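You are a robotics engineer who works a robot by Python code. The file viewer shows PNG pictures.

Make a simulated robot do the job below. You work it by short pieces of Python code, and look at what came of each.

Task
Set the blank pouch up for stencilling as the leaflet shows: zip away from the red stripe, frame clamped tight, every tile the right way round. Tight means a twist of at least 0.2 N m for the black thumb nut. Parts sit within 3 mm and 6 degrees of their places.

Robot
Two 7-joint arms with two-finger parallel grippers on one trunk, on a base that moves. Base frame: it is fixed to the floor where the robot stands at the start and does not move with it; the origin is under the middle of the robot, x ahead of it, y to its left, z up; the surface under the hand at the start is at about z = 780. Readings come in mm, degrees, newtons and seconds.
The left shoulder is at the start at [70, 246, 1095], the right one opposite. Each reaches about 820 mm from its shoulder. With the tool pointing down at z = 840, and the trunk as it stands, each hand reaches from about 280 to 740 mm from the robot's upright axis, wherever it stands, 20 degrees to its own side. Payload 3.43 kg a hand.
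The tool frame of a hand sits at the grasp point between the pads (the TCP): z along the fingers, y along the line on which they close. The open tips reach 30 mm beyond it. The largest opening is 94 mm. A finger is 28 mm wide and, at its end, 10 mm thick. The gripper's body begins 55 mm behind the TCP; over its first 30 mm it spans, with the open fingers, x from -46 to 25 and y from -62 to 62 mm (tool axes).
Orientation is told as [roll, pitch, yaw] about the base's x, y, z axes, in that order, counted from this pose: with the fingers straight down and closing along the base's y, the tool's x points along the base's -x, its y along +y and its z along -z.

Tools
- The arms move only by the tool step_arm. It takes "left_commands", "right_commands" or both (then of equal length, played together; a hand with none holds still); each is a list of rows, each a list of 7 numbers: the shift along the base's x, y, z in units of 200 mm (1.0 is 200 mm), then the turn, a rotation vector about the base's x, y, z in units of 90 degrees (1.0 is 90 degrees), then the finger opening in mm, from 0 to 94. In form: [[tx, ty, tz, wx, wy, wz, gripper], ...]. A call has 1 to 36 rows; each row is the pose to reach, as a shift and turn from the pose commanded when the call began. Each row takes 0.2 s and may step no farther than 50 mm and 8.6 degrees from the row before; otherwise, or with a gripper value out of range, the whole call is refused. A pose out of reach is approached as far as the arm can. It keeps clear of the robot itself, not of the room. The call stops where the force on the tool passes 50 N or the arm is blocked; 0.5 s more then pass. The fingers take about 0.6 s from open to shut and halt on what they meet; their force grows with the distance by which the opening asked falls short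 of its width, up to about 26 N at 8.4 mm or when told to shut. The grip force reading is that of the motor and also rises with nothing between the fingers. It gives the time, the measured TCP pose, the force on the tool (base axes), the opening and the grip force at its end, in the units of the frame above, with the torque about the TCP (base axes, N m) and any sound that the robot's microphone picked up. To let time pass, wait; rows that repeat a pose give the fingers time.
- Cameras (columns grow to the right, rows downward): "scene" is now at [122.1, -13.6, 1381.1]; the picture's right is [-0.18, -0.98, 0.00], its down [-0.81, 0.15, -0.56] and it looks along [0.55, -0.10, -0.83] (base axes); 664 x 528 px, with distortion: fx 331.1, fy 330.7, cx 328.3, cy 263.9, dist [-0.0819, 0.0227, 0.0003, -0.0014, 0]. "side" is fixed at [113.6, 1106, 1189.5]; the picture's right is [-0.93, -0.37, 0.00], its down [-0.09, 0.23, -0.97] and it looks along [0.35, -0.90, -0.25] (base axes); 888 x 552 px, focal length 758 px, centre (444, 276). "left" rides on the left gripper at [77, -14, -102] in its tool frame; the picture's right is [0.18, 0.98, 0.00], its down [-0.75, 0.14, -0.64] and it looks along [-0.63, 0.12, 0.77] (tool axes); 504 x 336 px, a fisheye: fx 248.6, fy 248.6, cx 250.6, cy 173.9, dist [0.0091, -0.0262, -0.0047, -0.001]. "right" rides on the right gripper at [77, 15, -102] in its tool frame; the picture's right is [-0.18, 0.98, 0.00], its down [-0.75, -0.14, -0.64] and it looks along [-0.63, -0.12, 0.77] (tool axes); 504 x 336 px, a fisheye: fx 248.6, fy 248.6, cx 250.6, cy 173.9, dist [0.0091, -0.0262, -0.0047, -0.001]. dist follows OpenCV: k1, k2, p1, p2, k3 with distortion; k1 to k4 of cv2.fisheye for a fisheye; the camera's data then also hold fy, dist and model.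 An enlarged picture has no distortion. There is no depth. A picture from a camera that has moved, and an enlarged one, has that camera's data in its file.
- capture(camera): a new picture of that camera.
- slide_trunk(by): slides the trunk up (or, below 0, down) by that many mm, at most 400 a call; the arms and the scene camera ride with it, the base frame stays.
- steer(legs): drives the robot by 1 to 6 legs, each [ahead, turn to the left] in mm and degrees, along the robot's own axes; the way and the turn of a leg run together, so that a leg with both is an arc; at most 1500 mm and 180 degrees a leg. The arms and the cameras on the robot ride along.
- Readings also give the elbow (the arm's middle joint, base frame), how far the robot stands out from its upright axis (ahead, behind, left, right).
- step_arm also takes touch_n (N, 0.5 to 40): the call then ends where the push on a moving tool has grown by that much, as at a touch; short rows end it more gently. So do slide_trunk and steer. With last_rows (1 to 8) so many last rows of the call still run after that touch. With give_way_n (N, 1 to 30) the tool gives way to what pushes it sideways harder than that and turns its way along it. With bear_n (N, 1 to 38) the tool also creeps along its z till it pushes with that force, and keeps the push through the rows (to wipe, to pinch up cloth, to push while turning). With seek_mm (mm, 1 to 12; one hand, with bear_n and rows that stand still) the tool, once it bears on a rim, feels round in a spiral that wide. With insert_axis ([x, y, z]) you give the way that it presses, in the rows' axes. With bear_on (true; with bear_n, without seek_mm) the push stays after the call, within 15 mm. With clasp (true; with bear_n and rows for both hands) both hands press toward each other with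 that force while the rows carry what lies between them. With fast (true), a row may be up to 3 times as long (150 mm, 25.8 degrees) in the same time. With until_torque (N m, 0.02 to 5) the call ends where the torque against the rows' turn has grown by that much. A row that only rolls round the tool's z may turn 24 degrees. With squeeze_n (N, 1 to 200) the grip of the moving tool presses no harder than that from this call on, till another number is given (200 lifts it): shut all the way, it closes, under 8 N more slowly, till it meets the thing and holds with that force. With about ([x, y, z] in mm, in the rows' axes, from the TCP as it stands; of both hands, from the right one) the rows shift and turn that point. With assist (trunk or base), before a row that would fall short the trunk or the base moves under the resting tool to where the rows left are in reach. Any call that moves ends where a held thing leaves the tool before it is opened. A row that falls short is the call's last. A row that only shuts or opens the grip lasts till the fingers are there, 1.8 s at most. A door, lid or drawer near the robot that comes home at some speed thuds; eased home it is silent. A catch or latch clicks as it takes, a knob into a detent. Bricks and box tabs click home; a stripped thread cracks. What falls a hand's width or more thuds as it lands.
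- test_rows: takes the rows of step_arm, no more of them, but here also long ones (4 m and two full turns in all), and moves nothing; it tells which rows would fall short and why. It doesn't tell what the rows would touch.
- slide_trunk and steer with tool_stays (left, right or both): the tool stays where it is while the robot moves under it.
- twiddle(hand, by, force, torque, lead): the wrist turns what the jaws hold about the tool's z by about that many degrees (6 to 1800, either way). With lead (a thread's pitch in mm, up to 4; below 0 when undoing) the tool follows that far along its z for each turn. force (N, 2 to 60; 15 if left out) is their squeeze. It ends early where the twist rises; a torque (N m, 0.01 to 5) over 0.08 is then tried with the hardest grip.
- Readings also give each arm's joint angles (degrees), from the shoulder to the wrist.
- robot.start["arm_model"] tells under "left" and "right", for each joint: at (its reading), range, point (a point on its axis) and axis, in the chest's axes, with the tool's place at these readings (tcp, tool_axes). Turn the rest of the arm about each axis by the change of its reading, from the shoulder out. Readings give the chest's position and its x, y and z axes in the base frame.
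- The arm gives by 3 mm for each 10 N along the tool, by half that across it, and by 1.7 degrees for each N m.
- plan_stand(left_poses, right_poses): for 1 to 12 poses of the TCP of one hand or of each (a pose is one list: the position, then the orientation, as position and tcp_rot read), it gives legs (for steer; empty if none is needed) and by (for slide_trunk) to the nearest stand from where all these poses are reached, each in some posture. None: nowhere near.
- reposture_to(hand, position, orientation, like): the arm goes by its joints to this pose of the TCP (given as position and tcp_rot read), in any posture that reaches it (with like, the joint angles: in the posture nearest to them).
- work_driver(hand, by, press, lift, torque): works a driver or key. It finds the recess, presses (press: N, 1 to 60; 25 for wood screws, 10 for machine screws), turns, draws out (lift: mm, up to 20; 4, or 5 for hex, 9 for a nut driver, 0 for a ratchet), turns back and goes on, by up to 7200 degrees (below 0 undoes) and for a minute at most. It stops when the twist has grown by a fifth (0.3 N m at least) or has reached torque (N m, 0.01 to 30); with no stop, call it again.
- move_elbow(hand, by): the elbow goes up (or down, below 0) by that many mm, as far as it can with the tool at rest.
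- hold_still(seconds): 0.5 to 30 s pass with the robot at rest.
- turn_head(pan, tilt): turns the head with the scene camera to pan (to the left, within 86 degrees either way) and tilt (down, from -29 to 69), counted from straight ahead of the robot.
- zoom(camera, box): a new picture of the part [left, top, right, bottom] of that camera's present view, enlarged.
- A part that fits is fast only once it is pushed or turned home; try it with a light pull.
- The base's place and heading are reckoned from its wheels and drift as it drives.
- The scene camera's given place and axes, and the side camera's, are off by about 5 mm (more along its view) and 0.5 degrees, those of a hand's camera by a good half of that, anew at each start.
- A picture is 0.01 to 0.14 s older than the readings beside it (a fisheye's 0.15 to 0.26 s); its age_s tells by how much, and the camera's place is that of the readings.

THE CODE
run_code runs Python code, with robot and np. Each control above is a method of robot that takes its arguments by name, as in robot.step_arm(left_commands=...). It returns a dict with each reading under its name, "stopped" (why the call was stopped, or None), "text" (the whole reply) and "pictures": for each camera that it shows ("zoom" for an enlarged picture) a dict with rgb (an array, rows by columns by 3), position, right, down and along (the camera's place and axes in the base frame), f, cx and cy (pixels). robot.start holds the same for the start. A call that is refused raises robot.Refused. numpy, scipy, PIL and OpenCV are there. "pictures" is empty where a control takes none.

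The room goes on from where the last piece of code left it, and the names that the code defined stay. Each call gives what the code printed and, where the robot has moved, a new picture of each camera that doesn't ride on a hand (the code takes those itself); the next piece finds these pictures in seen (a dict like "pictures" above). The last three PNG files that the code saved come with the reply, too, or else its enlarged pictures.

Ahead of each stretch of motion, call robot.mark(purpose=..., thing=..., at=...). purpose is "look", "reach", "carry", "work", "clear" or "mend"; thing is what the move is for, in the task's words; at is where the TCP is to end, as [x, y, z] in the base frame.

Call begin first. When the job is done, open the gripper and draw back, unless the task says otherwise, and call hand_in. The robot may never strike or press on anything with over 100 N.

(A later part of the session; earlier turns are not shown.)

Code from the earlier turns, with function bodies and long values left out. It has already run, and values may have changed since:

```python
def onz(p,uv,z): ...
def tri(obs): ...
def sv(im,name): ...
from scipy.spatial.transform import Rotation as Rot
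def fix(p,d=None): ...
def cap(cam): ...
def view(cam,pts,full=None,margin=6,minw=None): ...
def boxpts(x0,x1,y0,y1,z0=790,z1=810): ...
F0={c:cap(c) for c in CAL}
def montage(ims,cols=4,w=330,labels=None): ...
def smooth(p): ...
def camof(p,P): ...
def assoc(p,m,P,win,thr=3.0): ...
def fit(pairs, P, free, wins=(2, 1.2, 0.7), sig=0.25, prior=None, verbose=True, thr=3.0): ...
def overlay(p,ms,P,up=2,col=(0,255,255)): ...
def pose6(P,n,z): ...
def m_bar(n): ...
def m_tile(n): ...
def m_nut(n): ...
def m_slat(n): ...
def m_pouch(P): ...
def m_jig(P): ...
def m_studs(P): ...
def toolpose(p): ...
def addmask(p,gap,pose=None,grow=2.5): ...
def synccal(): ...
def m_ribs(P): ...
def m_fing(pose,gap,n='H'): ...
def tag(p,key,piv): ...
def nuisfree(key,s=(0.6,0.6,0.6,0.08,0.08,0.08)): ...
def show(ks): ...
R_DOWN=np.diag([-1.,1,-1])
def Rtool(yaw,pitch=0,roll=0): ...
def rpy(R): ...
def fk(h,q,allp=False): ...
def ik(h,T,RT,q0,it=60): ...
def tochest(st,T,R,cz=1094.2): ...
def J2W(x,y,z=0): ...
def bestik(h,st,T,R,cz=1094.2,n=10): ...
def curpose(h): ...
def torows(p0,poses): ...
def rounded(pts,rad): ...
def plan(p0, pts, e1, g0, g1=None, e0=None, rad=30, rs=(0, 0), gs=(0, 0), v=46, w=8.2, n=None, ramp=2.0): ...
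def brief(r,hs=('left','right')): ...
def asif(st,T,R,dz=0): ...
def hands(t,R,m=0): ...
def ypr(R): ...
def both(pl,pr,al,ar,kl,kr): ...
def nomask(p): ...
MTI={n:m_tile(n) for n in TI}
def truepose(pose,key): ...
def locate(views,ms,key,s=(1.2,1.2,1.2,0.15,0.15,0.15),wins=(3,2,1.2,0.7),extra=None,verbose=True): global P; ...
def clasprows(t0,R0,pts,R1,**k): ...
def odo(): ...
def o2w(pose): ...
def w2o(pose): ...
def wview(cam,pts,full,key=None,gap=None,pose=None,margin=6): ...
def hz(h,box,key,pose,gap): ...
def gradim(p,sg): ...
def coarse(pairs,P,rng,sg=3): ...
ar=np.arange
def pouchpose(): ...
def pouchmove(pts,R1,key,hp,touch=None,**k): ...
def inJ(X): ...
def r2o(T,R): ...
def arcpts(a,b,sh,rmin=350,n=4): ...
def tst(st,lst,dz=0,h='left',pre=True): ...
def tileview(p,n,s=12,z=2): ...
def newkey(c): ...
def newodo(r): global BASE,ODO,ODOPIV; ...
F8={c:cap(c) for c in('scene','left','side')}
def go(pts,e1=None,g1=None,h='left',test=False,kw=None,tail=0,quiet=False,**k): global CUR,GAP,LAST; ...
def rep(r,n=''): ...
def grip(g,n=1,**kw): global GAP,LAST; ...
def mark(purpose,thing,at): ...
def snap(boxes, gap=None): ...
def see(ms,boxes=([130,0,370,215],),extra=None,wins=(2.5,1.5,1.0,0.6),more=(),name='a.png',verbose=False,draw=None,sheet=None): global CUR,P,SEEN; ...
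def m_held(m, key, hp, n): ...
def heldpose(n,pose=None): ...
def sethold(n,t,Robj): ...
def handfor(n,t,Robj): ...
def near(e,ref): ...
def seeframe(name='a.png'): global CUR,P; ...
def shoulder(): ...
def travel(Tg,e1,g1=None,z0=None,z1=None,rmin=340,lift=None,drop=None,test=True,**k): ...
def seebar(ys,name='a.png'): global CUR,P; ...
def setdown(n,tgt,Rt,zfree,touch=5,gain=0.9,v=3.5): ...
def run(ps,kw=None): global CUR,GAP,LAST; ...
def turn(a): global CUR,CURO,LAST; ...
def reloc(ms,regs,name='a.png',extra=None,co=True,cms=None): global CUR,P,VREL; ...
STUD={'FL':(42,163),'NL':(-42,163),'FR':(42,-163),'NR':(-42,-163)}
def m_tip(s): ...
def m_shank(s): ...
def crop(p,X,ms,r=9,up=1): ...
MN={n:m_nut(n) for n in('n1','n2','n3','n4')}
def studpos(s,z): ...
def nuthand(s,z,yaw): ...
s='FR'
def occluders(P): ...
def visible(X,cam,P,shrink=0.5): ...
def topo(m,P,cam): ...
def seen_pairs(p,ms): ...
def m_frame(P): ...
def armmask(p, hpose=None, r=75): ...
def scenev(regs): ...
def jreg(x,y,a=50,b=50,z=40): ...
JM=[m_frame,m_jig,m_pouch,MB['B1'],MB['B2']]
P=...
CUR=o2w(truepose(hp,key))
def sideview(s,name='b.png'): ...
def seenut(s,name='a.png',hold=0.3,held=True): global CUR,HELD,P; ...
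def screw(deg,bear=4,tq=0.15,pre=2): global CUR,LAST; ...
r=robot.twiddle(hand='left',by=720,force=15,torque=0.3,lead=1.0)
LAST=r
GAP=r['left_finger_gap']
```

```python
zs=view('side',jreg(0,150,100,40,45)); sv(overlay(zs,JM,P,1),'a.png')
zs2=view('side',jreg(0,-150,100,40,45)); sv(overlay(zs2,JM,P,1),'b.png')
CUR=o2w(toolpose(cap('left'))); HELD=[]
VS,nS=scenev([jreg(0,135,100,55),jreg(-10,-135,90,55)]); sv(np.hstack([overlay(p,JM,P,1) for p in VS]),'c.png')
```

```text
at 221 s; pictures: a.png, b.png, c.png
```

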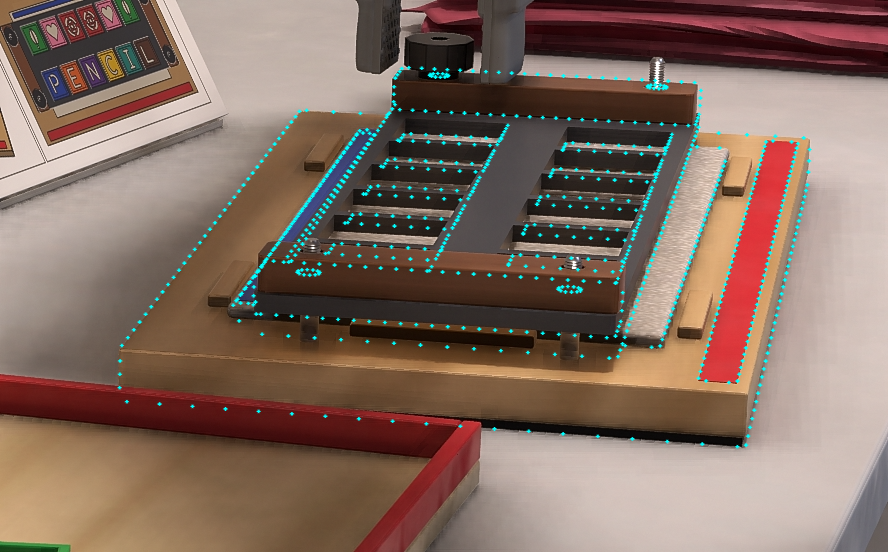

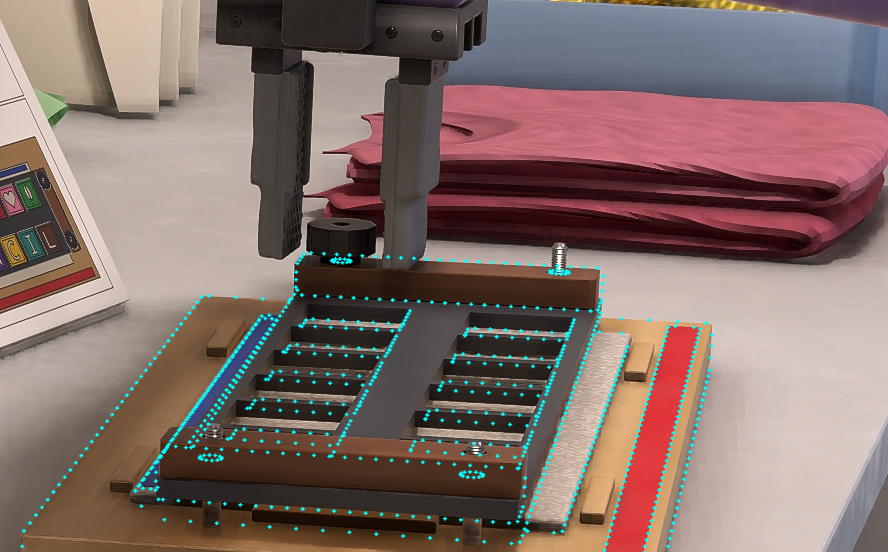

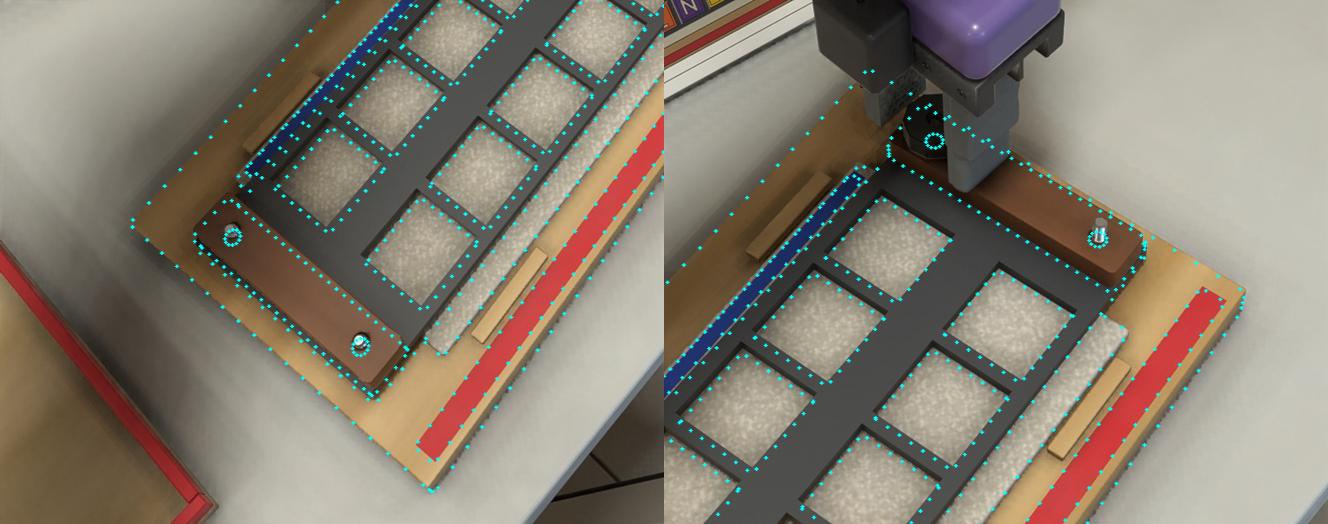

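```python
mark('mend','black thumb nut',CUR[0])
r=grip(0,squeeze_n=200)
def roll(deg,dz=0,g=0,step=22,**kw):
    global LAST,GAP
    n=int(np.ceil(abs(deg)/(step if dz==0 else 8.4))); rows=[[0,0,dz*(i+1)/n/200,*map(float,Rot.from_euler('z',-deg*(i+1)/n,degrees=True).as_rotvec()/(np.pi/2)),g] for i in range(n)]
    r=robot.step_arm(left_commands=rows,**kw); LAST=r; GAP=g; rep(r,len(rows)); return r
r=roll(-170)
zs=view('side',jreg(0,150,100,40,45)); sv(overlay(zs,JM,P,1),'a.png'); sideview(s,'b.png');
```

```text
[1 rows] t 221.1 stop: None F [-0.3, 1.2, 1.0] M [-0.01, 0.0, 0.03] gap 25.5 grip 25.9 q [101.3, -17.5, 39.0, 51.7, -23.3, -69.1, -165.1] cz 1163.2 left joints allow a turn about the tool's z of: [10.0, -60.0]
[8 rows] t 223.2 stop: None F [0.5, 6.5, 1.6] M [0.11, -0.2, 0.0] gap 25.5 grip 26.2 q [100.2, -18.0, 38.3, 49.5, -20.9, -71.1, 3.8] cz 1165.7 left joints allow a turn about the tool's z of: [190.0, -70.0]
at 223 s; pictures: scene, side, a.png, b.png
```

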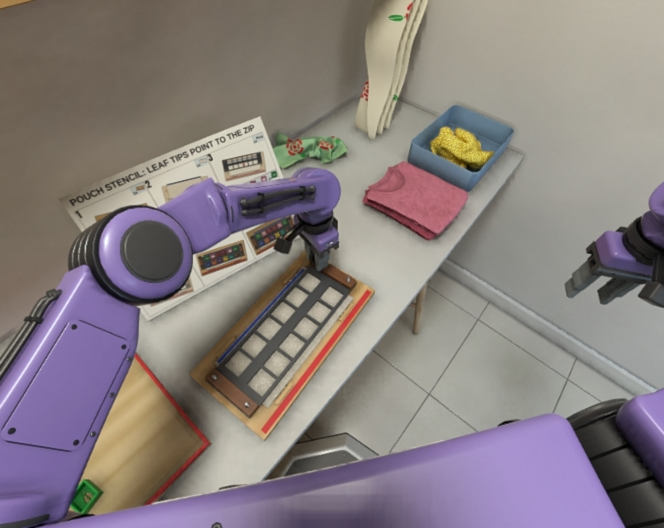

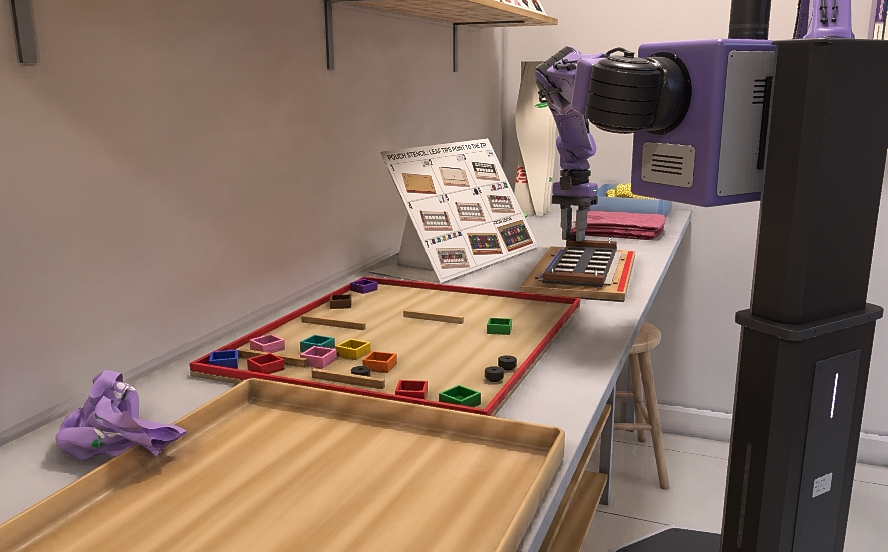

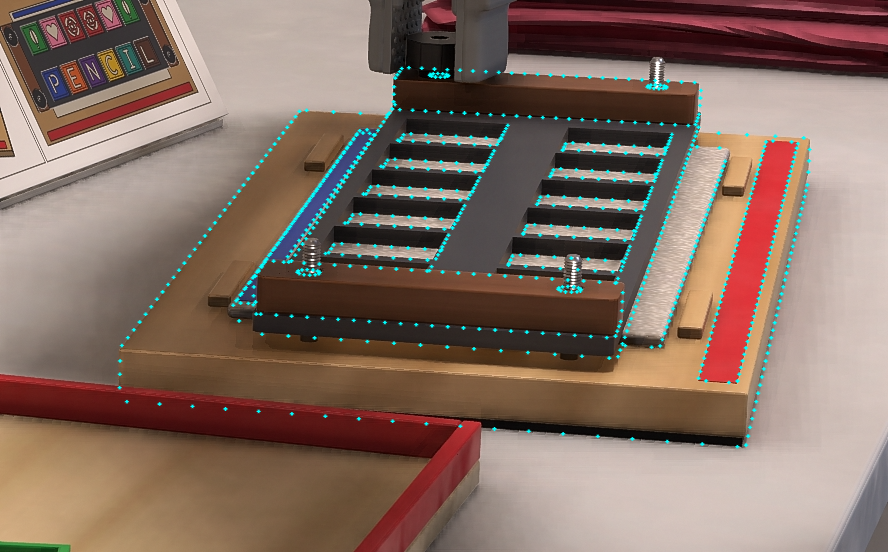

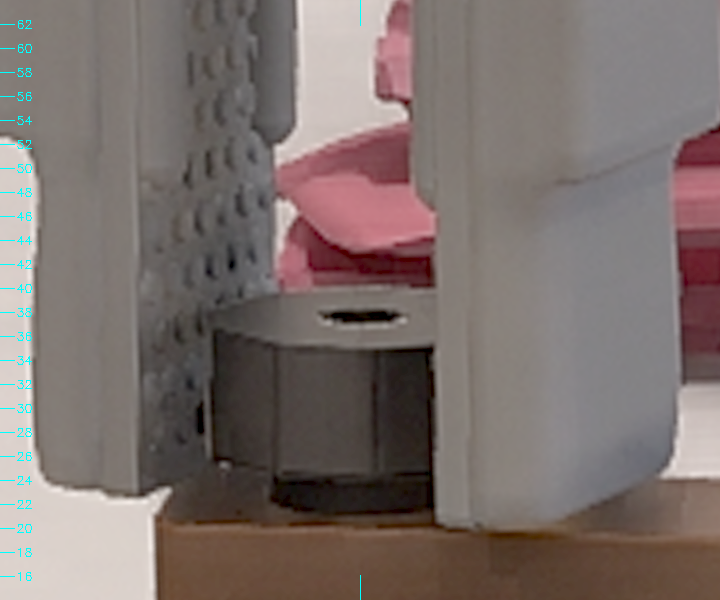

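```python
P.update(n4x=studpos('FR',0)[0],n4y=studpos('FR',0)[1],n4z=P['Jz']+22.7)
CUR=o2w(toolpose(cap('left'))); print(CUR[0],ypr(CUR[1]),shoulder())
def tpath(lst,dz=0,rmin=330,hi=45):
    sh=shoulder(); T=CUR[0]+[0,0,hi]; yaw=ypr(CUR[1])[0]; yaw=yaw-360 if yaw>60 else yaw; ps=[(T,CUR[1])]; lab=['up']
    for j,(W,y) in enumerate(lst):
        W=np.asarray(W,float)-[0,0,dz]; b=W+[0,0,hi]; pts=arcpts(T,b,sh,rmin,4)+[b]
        for i,p in enumerate(pts): ps.append((p,Rtool(yaw+(y-yaw)*(i+1)/len(pts))))
        ps.append((W,Rtool(y))); T=b; yaw=y
    s=robot.test_rows(left_commands=torows(w2o(CUR),[(*w2o(p),33) for p in ps]))['text']
    return s.replace('with assist the robot looks for a place from which the rows are in reach','').replace('(1 is at the shoulder)','')
for dz in (0,85):
    for nm,l in {'n3':[([583,241,821],-91),(studpos('NR',66),-91)],'n1':[([410,177,821],-81),(studpos('FL',66),-81)],'n2':[([406,130,821],-90),(studpos('NL',66),-90)],'FL':[(studpos('FL',57),-50),(studpos('FL',57),-230)],'NL':[(studpos('NL',57),-50),(studpos('NL',57),-230)],
      'green1':[([426,270,824],-22)],'green1b':[([426,270,824],-112)],'red2':[([492,271,824],-74)],'green2':[([468,-28,824],-78)]}.items(): print(dz,nm,tpath(l,dz))
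```

```text
[ 479.53 -631.02  851.91] [-102.36    0.62   -0.64] [295.7 -85.3   0. ]
0 n3 every row is in reach
0 n1 left hand would fall short: row 10 (row 10: joint 2, 3 at its end ; short by 47.0 mm and 0.0 degrees; another posture of the arm reaches the last pose; )
0 n2 left hand would fall short: row 10, 12 (row 10: joint 2, 3 at its end ; short by 100.0 mm and 0.0 degrees; another posture of the arm reaches the last pose; )
0 FL every row is in reach
0 NL every row is in reach
0 green1 every row is in reach
0 green1b every row is in reach
0 red2 every row is in reach
0 green2 left hand would fall short: row 6, 7 (row 6: joint 4 at its end ; short by 68.0 mm and 3.0 degrees; the last pose is in reach with the trunk moved by 50.0 mm; )
85 n3 every row is in reach
85 n1 every row is in reach
85 n2 every row is in reach
85 FL every row is in reach
85 NL every row is in reach
85 green1 every row is in reach
85 green1b every row is in reach
85 red2 every row is in reach
85 green2 every row is in reach
at 223 s; pictures: scene, side
```

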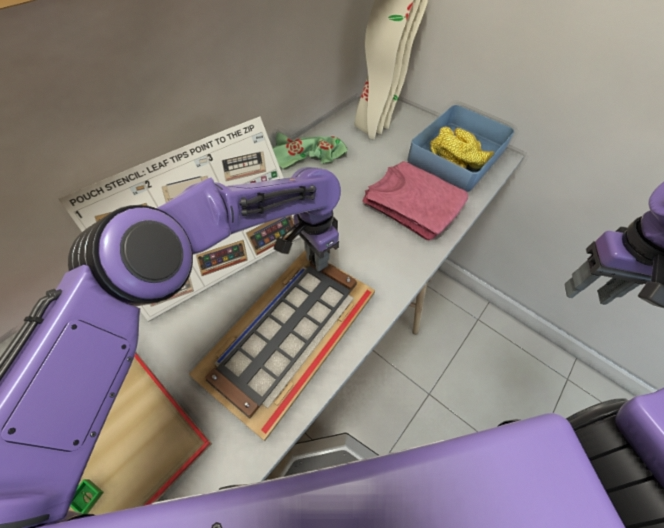

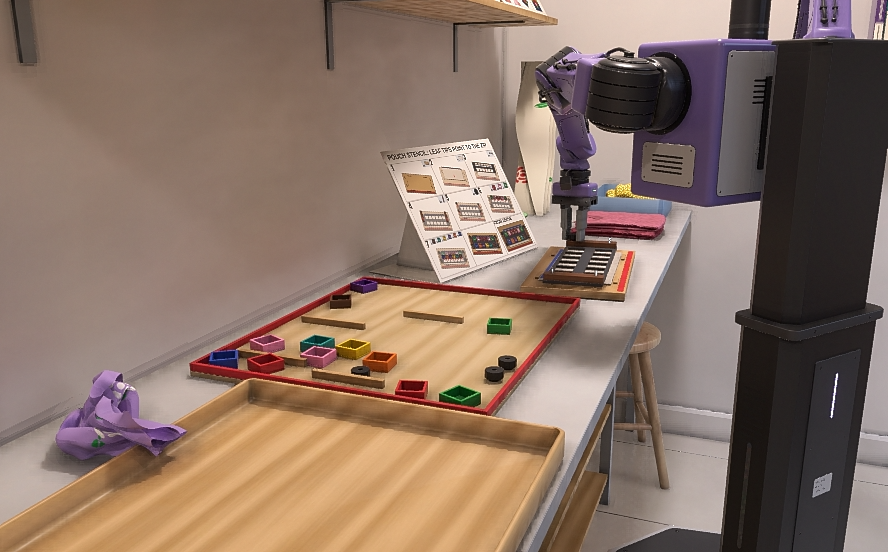

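```python
for zz_ in (1335,1360): print('shelf edge',onz(fix(F8['scene']),(0,10),zz_),onz(fix(F8['scene']),(75,0),zz_))
show('S2x S2y SW n3x n3y n3a')
mark('clear','black thumb nut',CUR[0]+[0,0,35]); r=grip(34)
CUR=o2w(toolpose(cap('left'))); GONE=set()
n='n3'; yaw=P[n+'a']-108; Tg=np.array([P[n+'x'],P[n+'y']-3.8,P['zf']+34.8]); mark('reach','black thumb nut',Tg)
r=travel(Tg+[0,0,15],[yaw,0,0],34,z0=888,z1=868)
if r:
    V=see([MN[n],MTI['orange'],m_slat('S2'),MTI['yellow'],MTI['pink2']],boxes=([110,0,390,220],)); print(CUR[0]-Tg)
```

```text
shelf edge [ 697.51 -102.3  1335.  ] [ 698.31 -172.21 1335.  ]
shelf edge [ 592.01 -139.72 1360.  ] [ 592.63 -194.31 1360.  ]
S2x=593.94  S2y=258.01  SW=7.55  n3x=582.98  n3y=241.52  n3a=16.63
[1 rows] t 224.6 stop: None F [-0.6, 0.2, 0.3] M [-0.01, -0.01, 0.01] gap 34.6 grip 0.1 q [100.5, -18.0, 38.2, 49.9, -20.7, -70.9, 4.3] cz 1165.4 left joints allow a turn about the tool's z of: [190.0, -60.0]
[23 rows] t 229.5 stop: None F [-0.3, -1.0, 0.8] M [0.01, 0.01, -0.03] gap 34.6 grip 0.0 q [166.3, 53.7, -80.9, 98.4, 22.4, -32.8, -142.8] cz 1165.9 left joints allow a turn about the tool's z of: [30.0, -340.0]
n 164 median|r| 0.15 inl 0.85

hand [582.7  237.03 837.21] [-92.2   -0.58  -0.32] off plan [-0.28 -0.69  1.01] [-0.57  0.34 -0.83]
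[-0.28 -0.69 16.01]
at 230 s; pictures: scene, side, a.png
```

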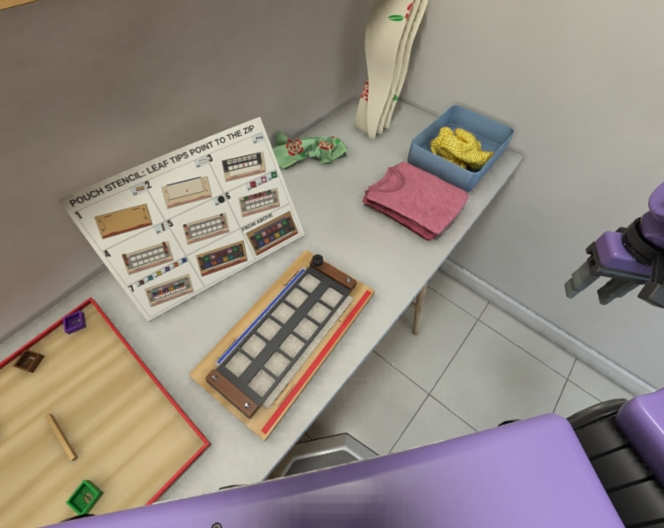

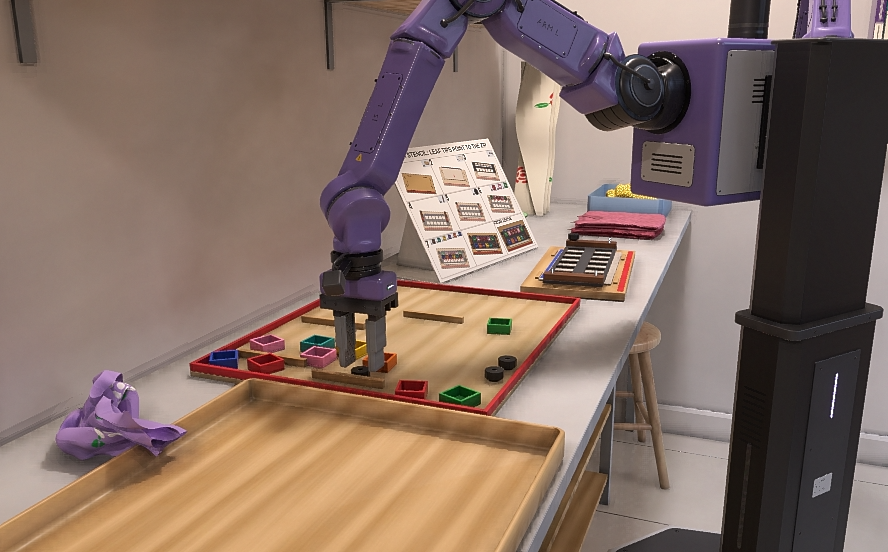

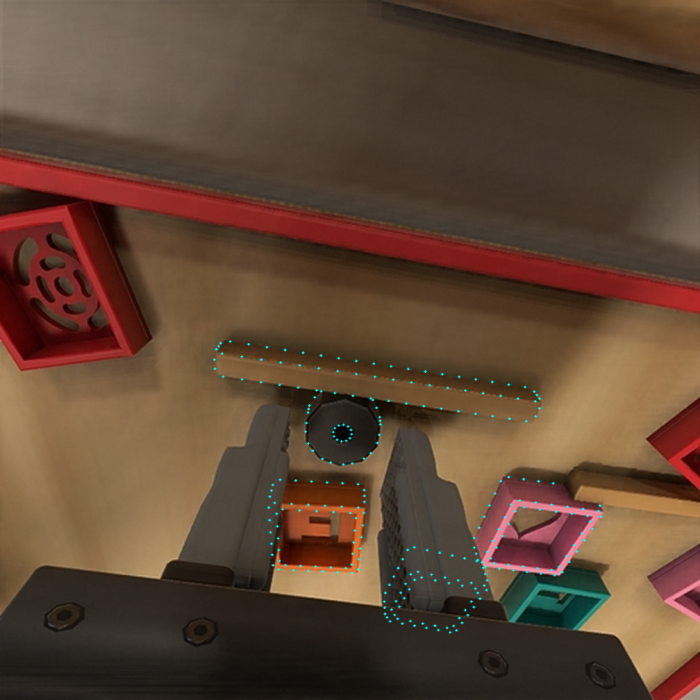

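```python
def takenut(n,Tg,yaw,refs,hover=True):
    global HELD
    if hover: r=go([Tg+[0,0,9],Tg],[yaw,0,0],v=7,rad=3,rs=(0,8),ramp=1)
    if abs(LAST['left_force'][2])>2.5: print('contact'); return False
    r=grip(0)
    V=see([MN[n]]+refs,boxes=([110,0,390,220],[205,85,305,185]),extra={n+'x':1.5,n+'y':1.5,n+'a':10},name='c.png',sheet=420)
    Rn_,tn=pose6(P,n,P['zf']); sethold('hN',tn,Rn_); show('hNx hNy hNz hNa hNp hNr'); GONE.add(n); return 23<r['left_finger_gap']<27
ok=takenut(n,Tg,yaw,[MTI['orange'],m_slat('S2'),MTI['red2'],MTI['pink2']])
if ok:
    s='NR'; yaw=-100; Th=nuthand(s,36.5,yaw); mark('carry','black thumb nut',nuthand(s,27,yaw))
    r=travel(Th,[yaw,0,0],z0=872,z1=897)
    if r: seenut(s)
```

```text
[4 rows] t 230.8 stop: None F [1.3, 0.3, 0.8] M [0.01, -0.01, 0.0] gap 34.6 grip 0.2 q [159.9, 55.3, -77.5, 97.9, 29.7, -30.3, -148.1] cz 1165.5 left joints allow a turn about the tool's z of: [30.0, -340.0]
[1 rows] t 231.4 stop: None F [-0.1, 0.3, 0.7] M [0.0, -0.01, -0.01] gap 24.4 grip 26.4 q [160.0, 55.4, -77.5, 97.8, 29.6, -30.3, -148.0] cz 1165.5 left joints allow a turn about the tool's z of: [30.0, -340.0]
n 195 median|r| 0.11 inl 0.89
n3x=583.23(0.23)  n3y=241.42(0.18)  n3a=19.42(6.12)
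hand [583.02 237.48 818.05] [-91.2    0.45   0.07] off plan [ 0.04 -0.25 -3.15] [ 0.45 -0.08  0.17]
hNx=-3.69  hNy=0.08  hNz=-31.68  hNa=110.62  hNp=0.22  hNr=-0.40
24 left hand would fall short: row 16 (row 16: the arm would meet the robot's body; short by 35.0 mm and 0.0 degrees; another posture of the arm reaches the last pose; with assist the robot looks for a place from which the rows are in reach)
at 231 s; pictures: scene, side, c.png
```

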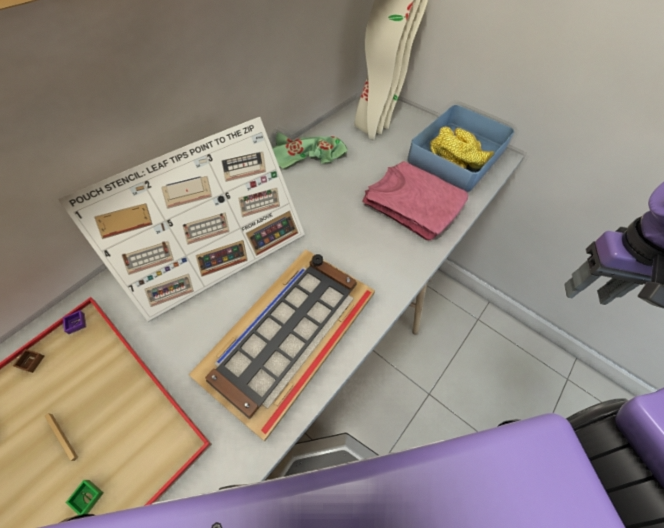

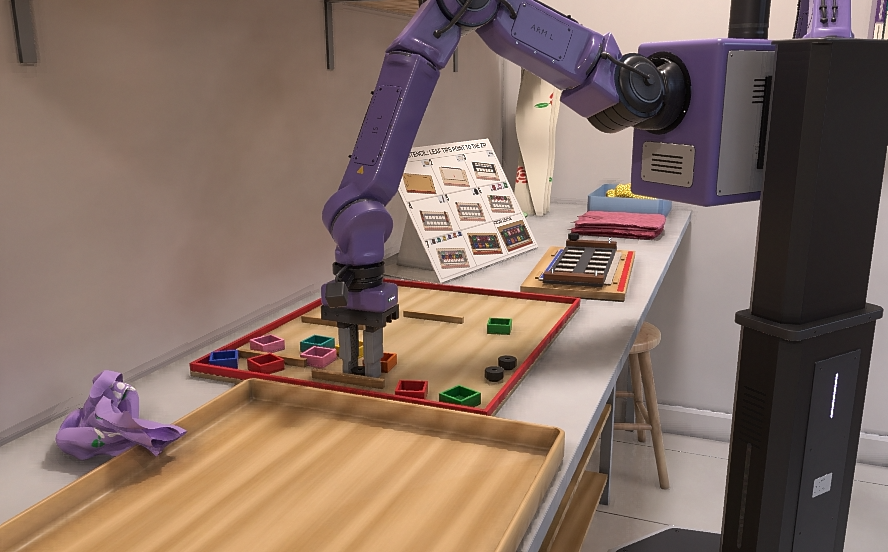

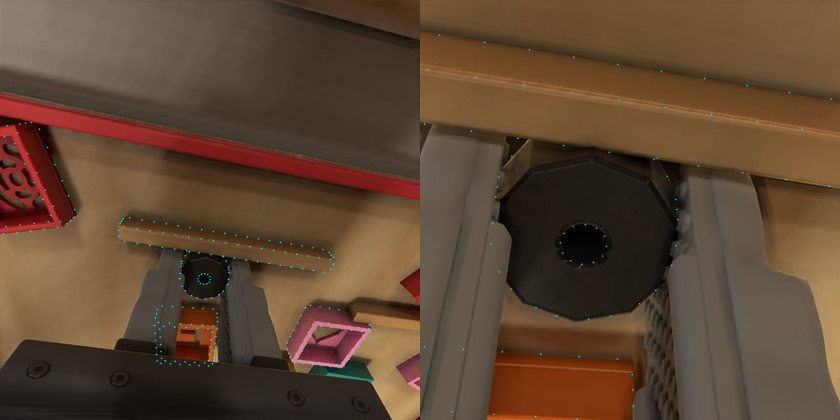

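```python
_tr=travel
def travel(Tg,e1,g1=None,z0=None,z1=None,opts=None,**k):
    for o in opts or [dict(rmin=340),dict(rmin=420),dict(rmin=420,v=36),dict(rmin=470,v=36),dict(rmin=380,v=29)]:
        try: r=_tr(Tg,e1,g1,z0,z1,**{**k,**o})
        except Exception as e:
            if 'too many' not in str(e): raise
            print(e); continue
        if r: return r
    return None
r=travel(Th,[yaw,0,0],z0=872,z1=897,opts=[dict(rmin=420),dict(rmin=420,v=36),dict(rmin=470,v=36),dict(rmin=380,v=30)])
if r: seenut(s)
```

```text
26 left hand would fall short: row 19 (row 19: the arm would meet the robot's body; short by 33.0 mm and 0.0 degrees; another posture of the arm reaches the last pose; with assist the robot looks for a place from which the rows are in reach)
32 left hand would fall short: row 23 (row 23: the arm would meet the robot's body; short by 24.0 mm and 0.0 degrees; another posture of the arm reaches the last pose; with assist the robot looks for a place from which the rows are in reach)
34 left hand would fall short: row 30 (row 30: the arm would meet the robot's body; short by 12.0 mm and 0.0 degrees; another posture of the arm reaches the last pose; with assist the robot looks for a place from which the rows are in reach)
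too many rows 37
at 231 s; pictures: scene, side
```

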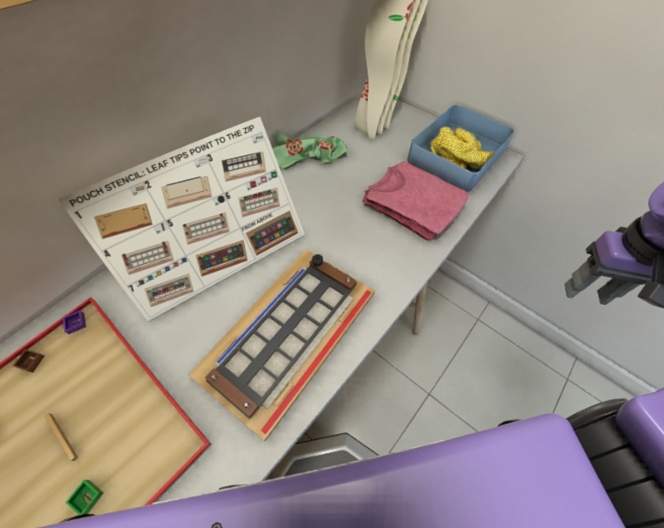

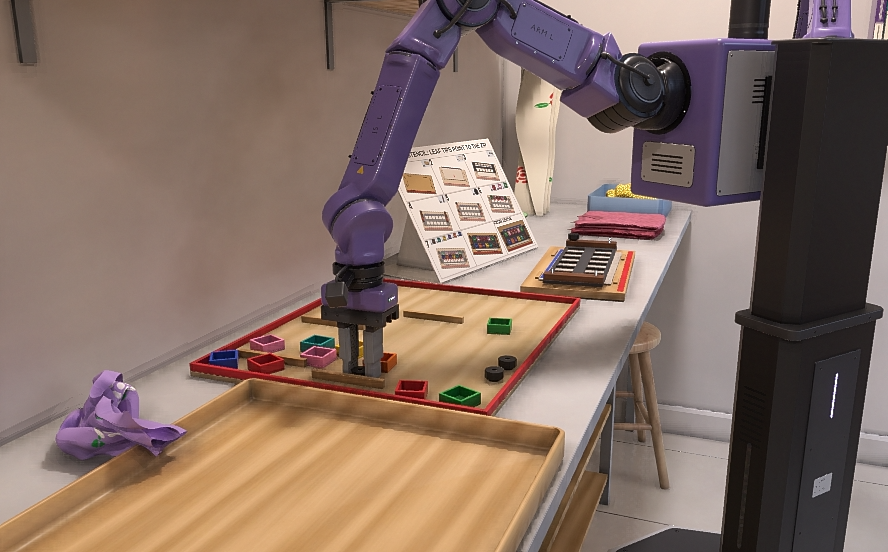

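```python
for y in (-60,-140,-180,-230):
    for rm in (340,420):
        print(y,rm,end=': '); _tr(nuthand(s,36.5,y),[y,0,0],None,872,897,rmin=rm,test='only',e0=ypr(CUR[1]))
```

```text
-60 340: 24 left hand would fall short: row 15 (row 15: the arm would meet the robot's body; short by 10.0 mm and 0.0 degrees; another posture of the arm reaches the last pose; with assist the robot looks for a place from which the rows are in reach)
-60 420: 26 left hand would fall short: row 18 (row 18: the arm would meet the robot's body; short by 10.0 mm and 0.0 degrees; another posture of the arm reaches the last pose; with assist the robot looks for a place from which the rows are in reach)
-140 340: 24 left hand would fall short: row 16 (row 16: the arm would meet the robot's body; short by 9.0 mm and 0.0 degrees; another posture of the arm reaches the last pose; with assist the robot looks for a place from which the rows are in reach)
-140 420: 26 left hand would fall short: row 24 (row 24: the arm would meet the robot's body; short by 29.0 mm and 1.0 degrees; another posture of the arm reaches the last pose; with assist the robot looks for a place from which the rows are in reach)
-180 340: 24 left hand would fall short: row 16 (row 16: the arm would meet the robot's body; short by 10.0 mm and 1.0 degrees; another posture of the arm reaches the last pose; with assist the robot looks for a place from which the rows are in reach)
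-180 420: 26 every row is in reach
-230 340: 24 every row is in reach
-230 420: 25 every row is in reach
at 231 s; pictures: scene, side
```

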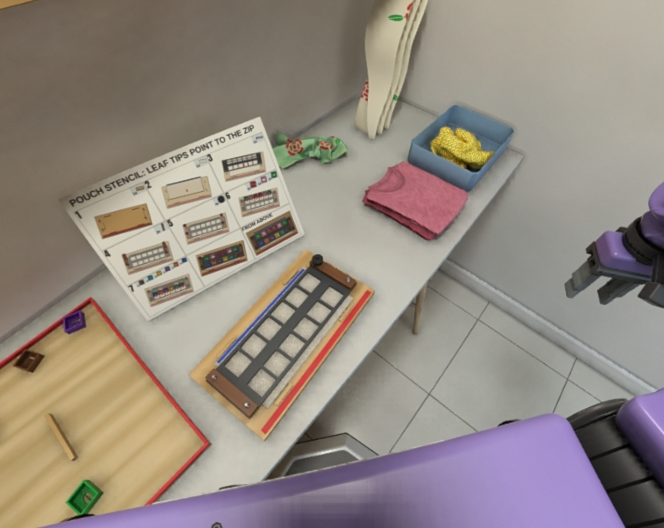

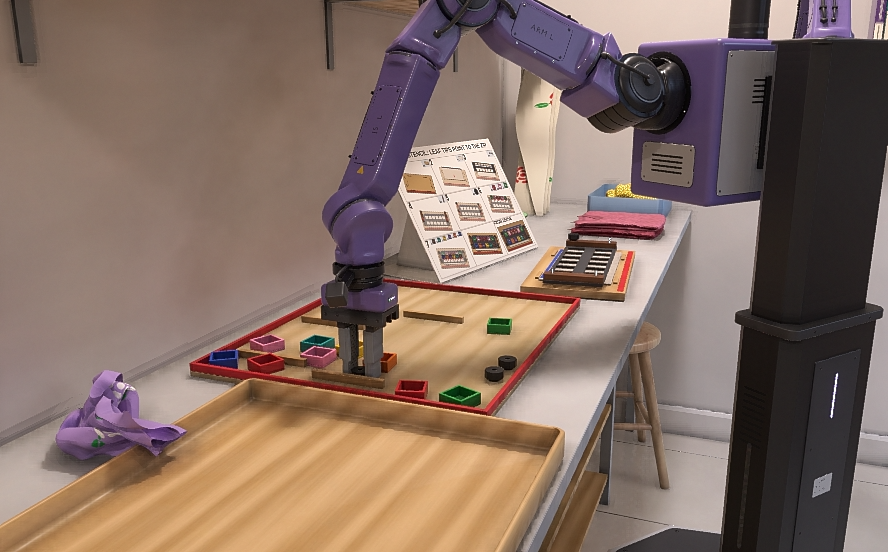

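```python
s8=dict(F8['scene']); s8=fix(s8); 
Rm_=Rot.from_rotvec(np.radians([0,0,P['O11_5']])).as_matrix(); piv=np.array([97.5,-237.8,0]); s8['position']=Rm_@(s8['position']-piv)+piv+[P['O11_0'],P['O11_1'],0]
for a in('right','down','along'): s8[a]=Rm_@s8[a]
d0=fix(F0['side'])
LF=np.array([tri([(s8,a),(d0,b)])[0] for a,b in[((262,266),(441,281)),((429,246),(537,247)),((436,120),(487,139)),((240,138),(381,151))]]); print(LF)
HANDPTS=np.array(boxpts(-50,28,-62,62,-135,-55)+boxpts(55,102,-40,10,-135,-82)+boxpts(-45,45,-45,45,-240,-135)+boxpts(-20,20,-35,35,0,42),float)
def leafclear(ps):
    u=LF[1]-LF[0]; v=LF[3]-LF[0]; Lu,Lv=np.linalg.norm(u),np.linalg.norm(v); u/=Lu; v/=Lv; best=1e9
    for T,R,g in ps:
        X=HANDPTS@R.T+T-LF[0]; Y=np.clip(X@u,0,Lu)[:,None]*u+np.clip(X@v,0,Lv)[:,None]*v; best=min(best,np.linalg.norm(X-Y,axis=1).min())
    return best
_go=go
def go(pts,e1=None,g1=None,test=False,**k):
    if test:
        kk={a:b for a,b in k.items() if a not in('kw','tail','quiet','h')}; c=leafclear(plan(CUR,pts,e1,GAP,g1,**kk))
        if c<25: print('leaflet clearance',round(c)); return None
        if test=='only': print('leaflet',round(c),end=' ')
    return _go(pts,e1,g1,test=test,**k)
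yaw=-185; Th=nuthand(s,36.8,yaw)
r=travel(Th,[yaw,0,0],z0=872,z1=897,e0=ypr(CUR[1]),opts=[dict(rmin=380),dict(rmin=400),dict(rmin=420)])
if r: seenut(s)
```

```text
[[ 676.27 -285.59  787.71]
 [ 582.91 -695.03  782.08]
 [ 727.84 -729.4  1041.94]
 [ 821.01 -320.31 1042.95]]
[25 rows] t 237.3 stop: None F [-0.2, -0.9, -0.8] M [0.0, -0.03, -0.01] gap 24.4 grip 25.6 q [104.8, -21.4, 45.9, 58.9, -27.9, -69.4, -65.6] cz 1164.3 left joints allow a turn about the tool's z of: [120.0, -10.0]
n 537 median|r| 0.14 inl 0.83
hNx=-3.62(0.19)  hNy=0.09(0.18)  hNz=-31.63(0.26)  hNa=112.22(5.91)
nut - stud [ 0.9  -3.82 38.41] hand [175.05   0.     0.08] tcp-stud [-2.64 -3.05 70.05]
at 237 s; pictures: scene, side, a.png
```

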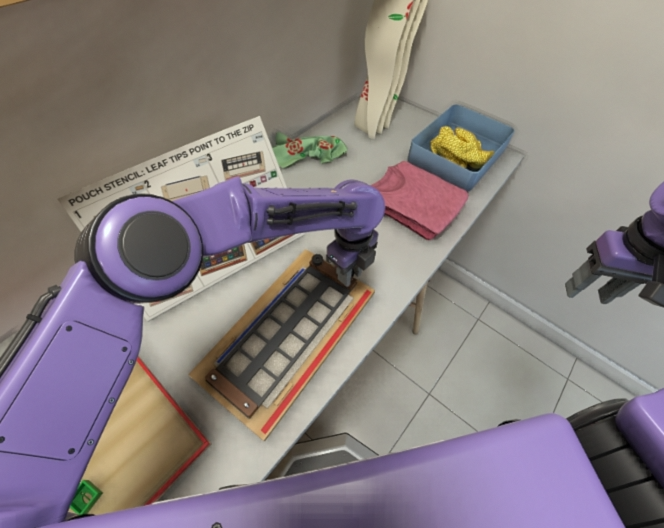

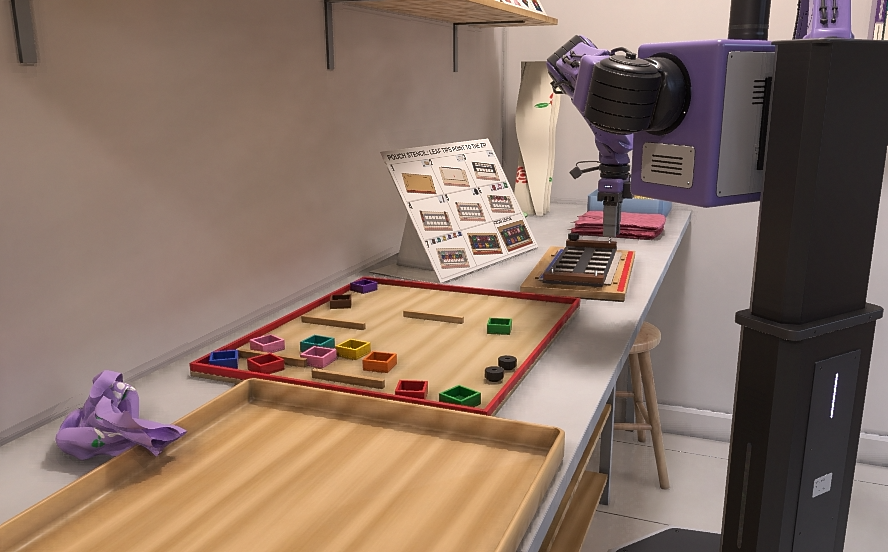

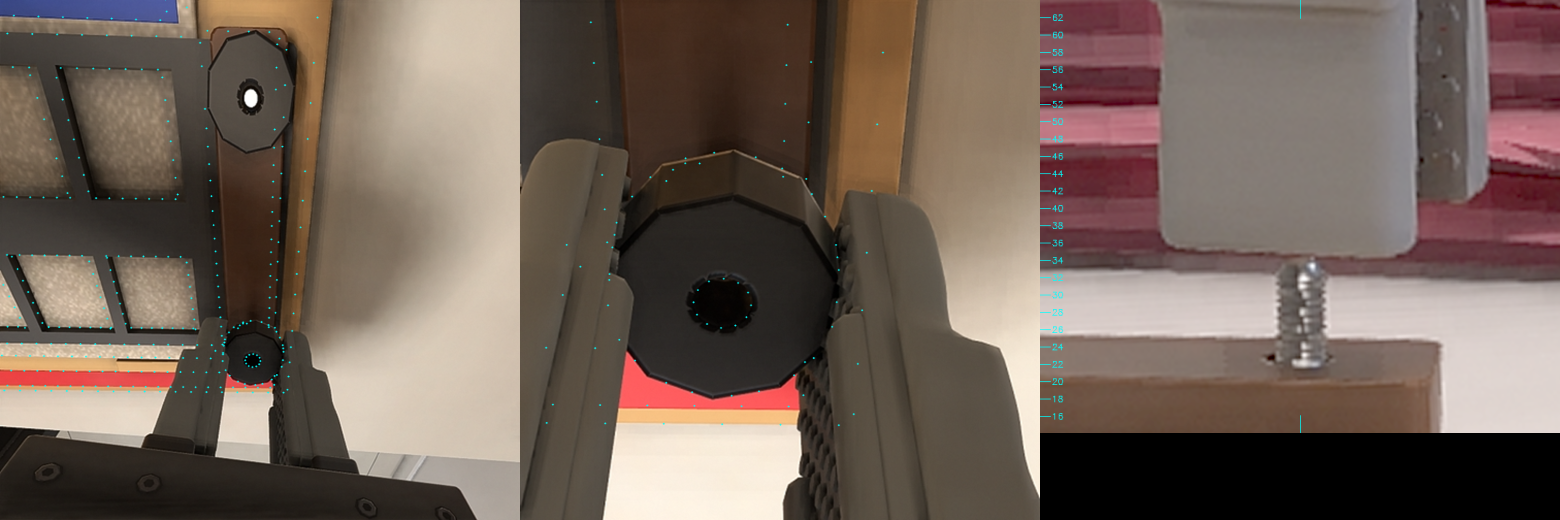

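```python
def cosearch(pp,key,R=6,sg=3):
    global P
    return coarse(pp,P,{key+'_0':ar(-R,R+.1,.75),key+'_1':ar(-R,R+.1,.75),key+'_2':ar(-3,3.1,1.5)},sg=sg)
def seenut(s,name='a.png',hold=0.3,held=True,extra=None):
    global P,CUR,HELD
    x,y=STUD[s]; CUR=o2w(toolpose(cap('left'))); VS,nS=scenev([jreg(x*0.5,y*0.8,70,60)])
    V,key,hp,full=snap([[110,0,390,200],[205,85,305,185]]); mh=m_held(MN['n4'],key,hp,'hN'); HELD=[('nut',mh)] if held else []
    P=cosearch(seen_pairs(V[0],JM),key)
    pp=sum([seen_pairs(p,JM) for p in V+VS],[])+([(V[1],mh)] if held else [])
    nf=nuisfree(key,(1.5,1.5,1.5,.12,.12,.12))
    P=fit(pp,P,{**nf,**nS,**({**{k:hold for k in 'hNx hNy hNz'.split()},'hNa':15} if held else {}),**(extra or {})},prior={k:0 for k in nf},wins=(1.5,1,0.6),verbose=1)
    show(list(nf)[:3]+list(nS)[:3])
    CUR=o2w(truepose(hp,key)); t,R=heldpose('hN'); o=[P['D'+s+'x'],P['D'+s+'y'],0]; print('nut - stud',inJ(t)-o,'hand',ypr(CUR[1]),'tcp-stud',inJ(CUR[0])-o)
    if name: sv(montage([overlay(p,[mh]*held+JM,P) for p in V+VS]+[sideview(s,None)],4,400),name)
seenut(s); print(o2w((np.array(LAST['left_position']),R_DOWN))[0],CUR[0],Th)
```

```text
coarse {'L64_0': np.float64(1.5), 'L64_1': np.float64(3.0), 'L64_2': np.float64(1.5)} peak/median 1.67
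n 598 median|r| 0.16 inl 0.78
hNx=-3.59(0.19)  hNy=0.10(0.18)  hNz=-31.62(0.26)  hNa=112.54(5.79)
L64_0=1.50  L64_1=3.09  L64_2=0.91  S63_0=-0.31  S63_1=0.39  S63_2=0.45
nut - stud [ 0.97 -0.82 38.33] hand [175.11  -0.     0.08] tcp-stud [-2.54 -0.06 69.95]
[ 390.28 -640.41  867.6 ] [ 392.6  -638.96  866.56] [ 391.45 -638.26  865.09]
at 237 s; pictures: a.png
```

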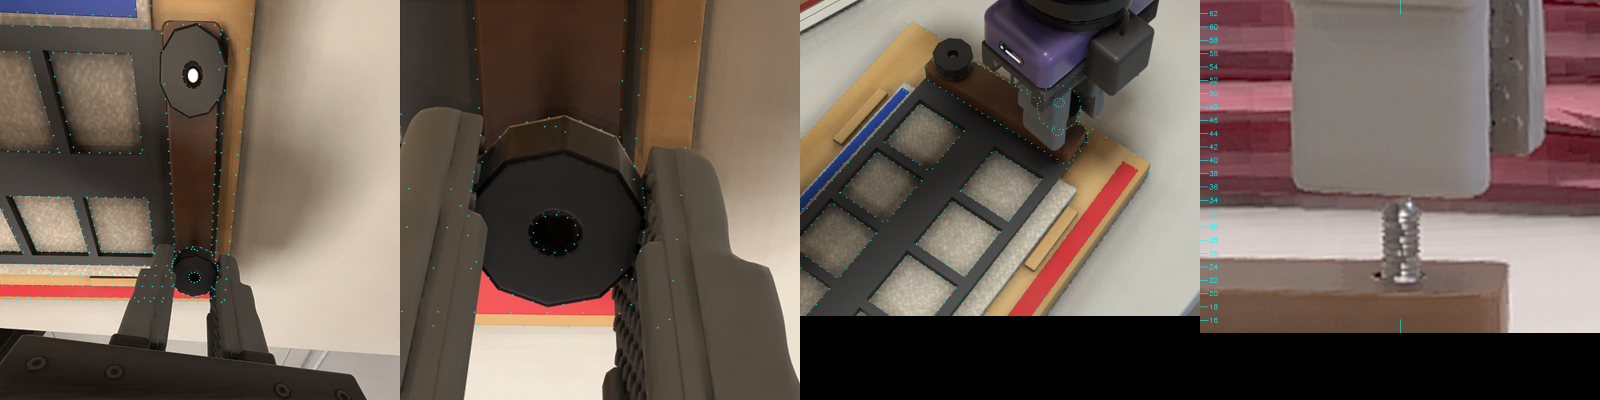

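```python
def refit(hand=True,held=None,name='a.png',extra=None,ms=None):
    global P,CUR,HELD
    ms=ms or JM
    VS,nS=scenev([jreg(0,135,100,55),jreg(0,0,100,70),jreg(-10,-135,90,55)]); VD=[armmask(view('side',jreg(0,ys,100,30))) for ys in(150,-150)]
    V=[]; nf={}; pp=[]
    if hand:
        V,key,hp,full=snap([[110,0,390,200],[205,85,305,185]]); nf=nuisfree(key,(1.5,1.5,1.5,.12,.12,.12)); e=w2o(CUR)[0]-hp[0]
        for i in range(3): P['%s_%d'%(key,i)]=e[i]
        if held: mh=m_held(MN['n4'],key,hp,'hN'); HELD=[('nut',mh)]; pp=[(V[1],mh)]
    pp+=sum([seen_pairs(p,ms) for p in V+VS+VD],[])
    P=fit(pp,P,{**nf,**nS,**{k:1 for k in 'Fx Fy B1x B1y B2x B2y Ux Uy'.split()},'Jx':.3,'Jy':.3,'Ja':.05,**{k:.3 for k in 'Fz B1z B2z Fa B1a B2a Ua'.split()},'Fp':.05,'Fr':.05,**(extra or {})},prior={k:0 for k in nf},wins=(1.8,1.2,0.8,0.5),verbose=1)
    for n in('F','B1','B2','U'): print(n,inJ(pose6(P,n,0)[1]),round(P[n+'a']-P['Ja'],2),end=' | ')
    print()
    if hand: CUR=o2w(truepose(hp,key))
    if name: sv(montage([overlay(p,ms+[m for k,m in HELD],P) for p in V+VS+VD[:1]],3,520),name)
refit(held=True); print('nut - stud',inJ(heldpose('hN')[0])-[P['D'+s+'x'],P['D'+s+'y'],0],ypr(CUR[1]))
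```

```text
n 3349 median|r| 0.07 inl 0.95
Fx=422.34(0.05)  Fy=-473.13(0.22)  B1x=407.93(0.12)  B1y=-310.56(0.23)  B2x=437.11(0.13)  B2y=-634.84(0.26)  Ux=421.94(0.04)  Uy=-472.38(0.28)  Jx=422.12(0.04)  Jy=-472.25(0.21)  Ja=5.17(0.02)  Fz=801.42(0.06)  B1z=807.77(0.08)  B2z=807.06(0.08)  Fa=94.88(0.02)  B1a=4.72(0.13)  B2a=5.26(0.16)  Ua=-85.21(0.02)  Fp=-0.06(0.02)  Fr=0.03(0.03)
F [ 0.14 -0.9   4.81] 89.72 | B1 [  0.43 162.31  11.16] -0.45 | B2 [   0.3  -163.28   10.45] 0.09 | U [-0.19 -0.12  1.82] -90.38 | 
nut - stud [ 0.83 -1.54 37.87] [175.13  -0.01   0.1 ]
at 237 s; pictures: a.png
```

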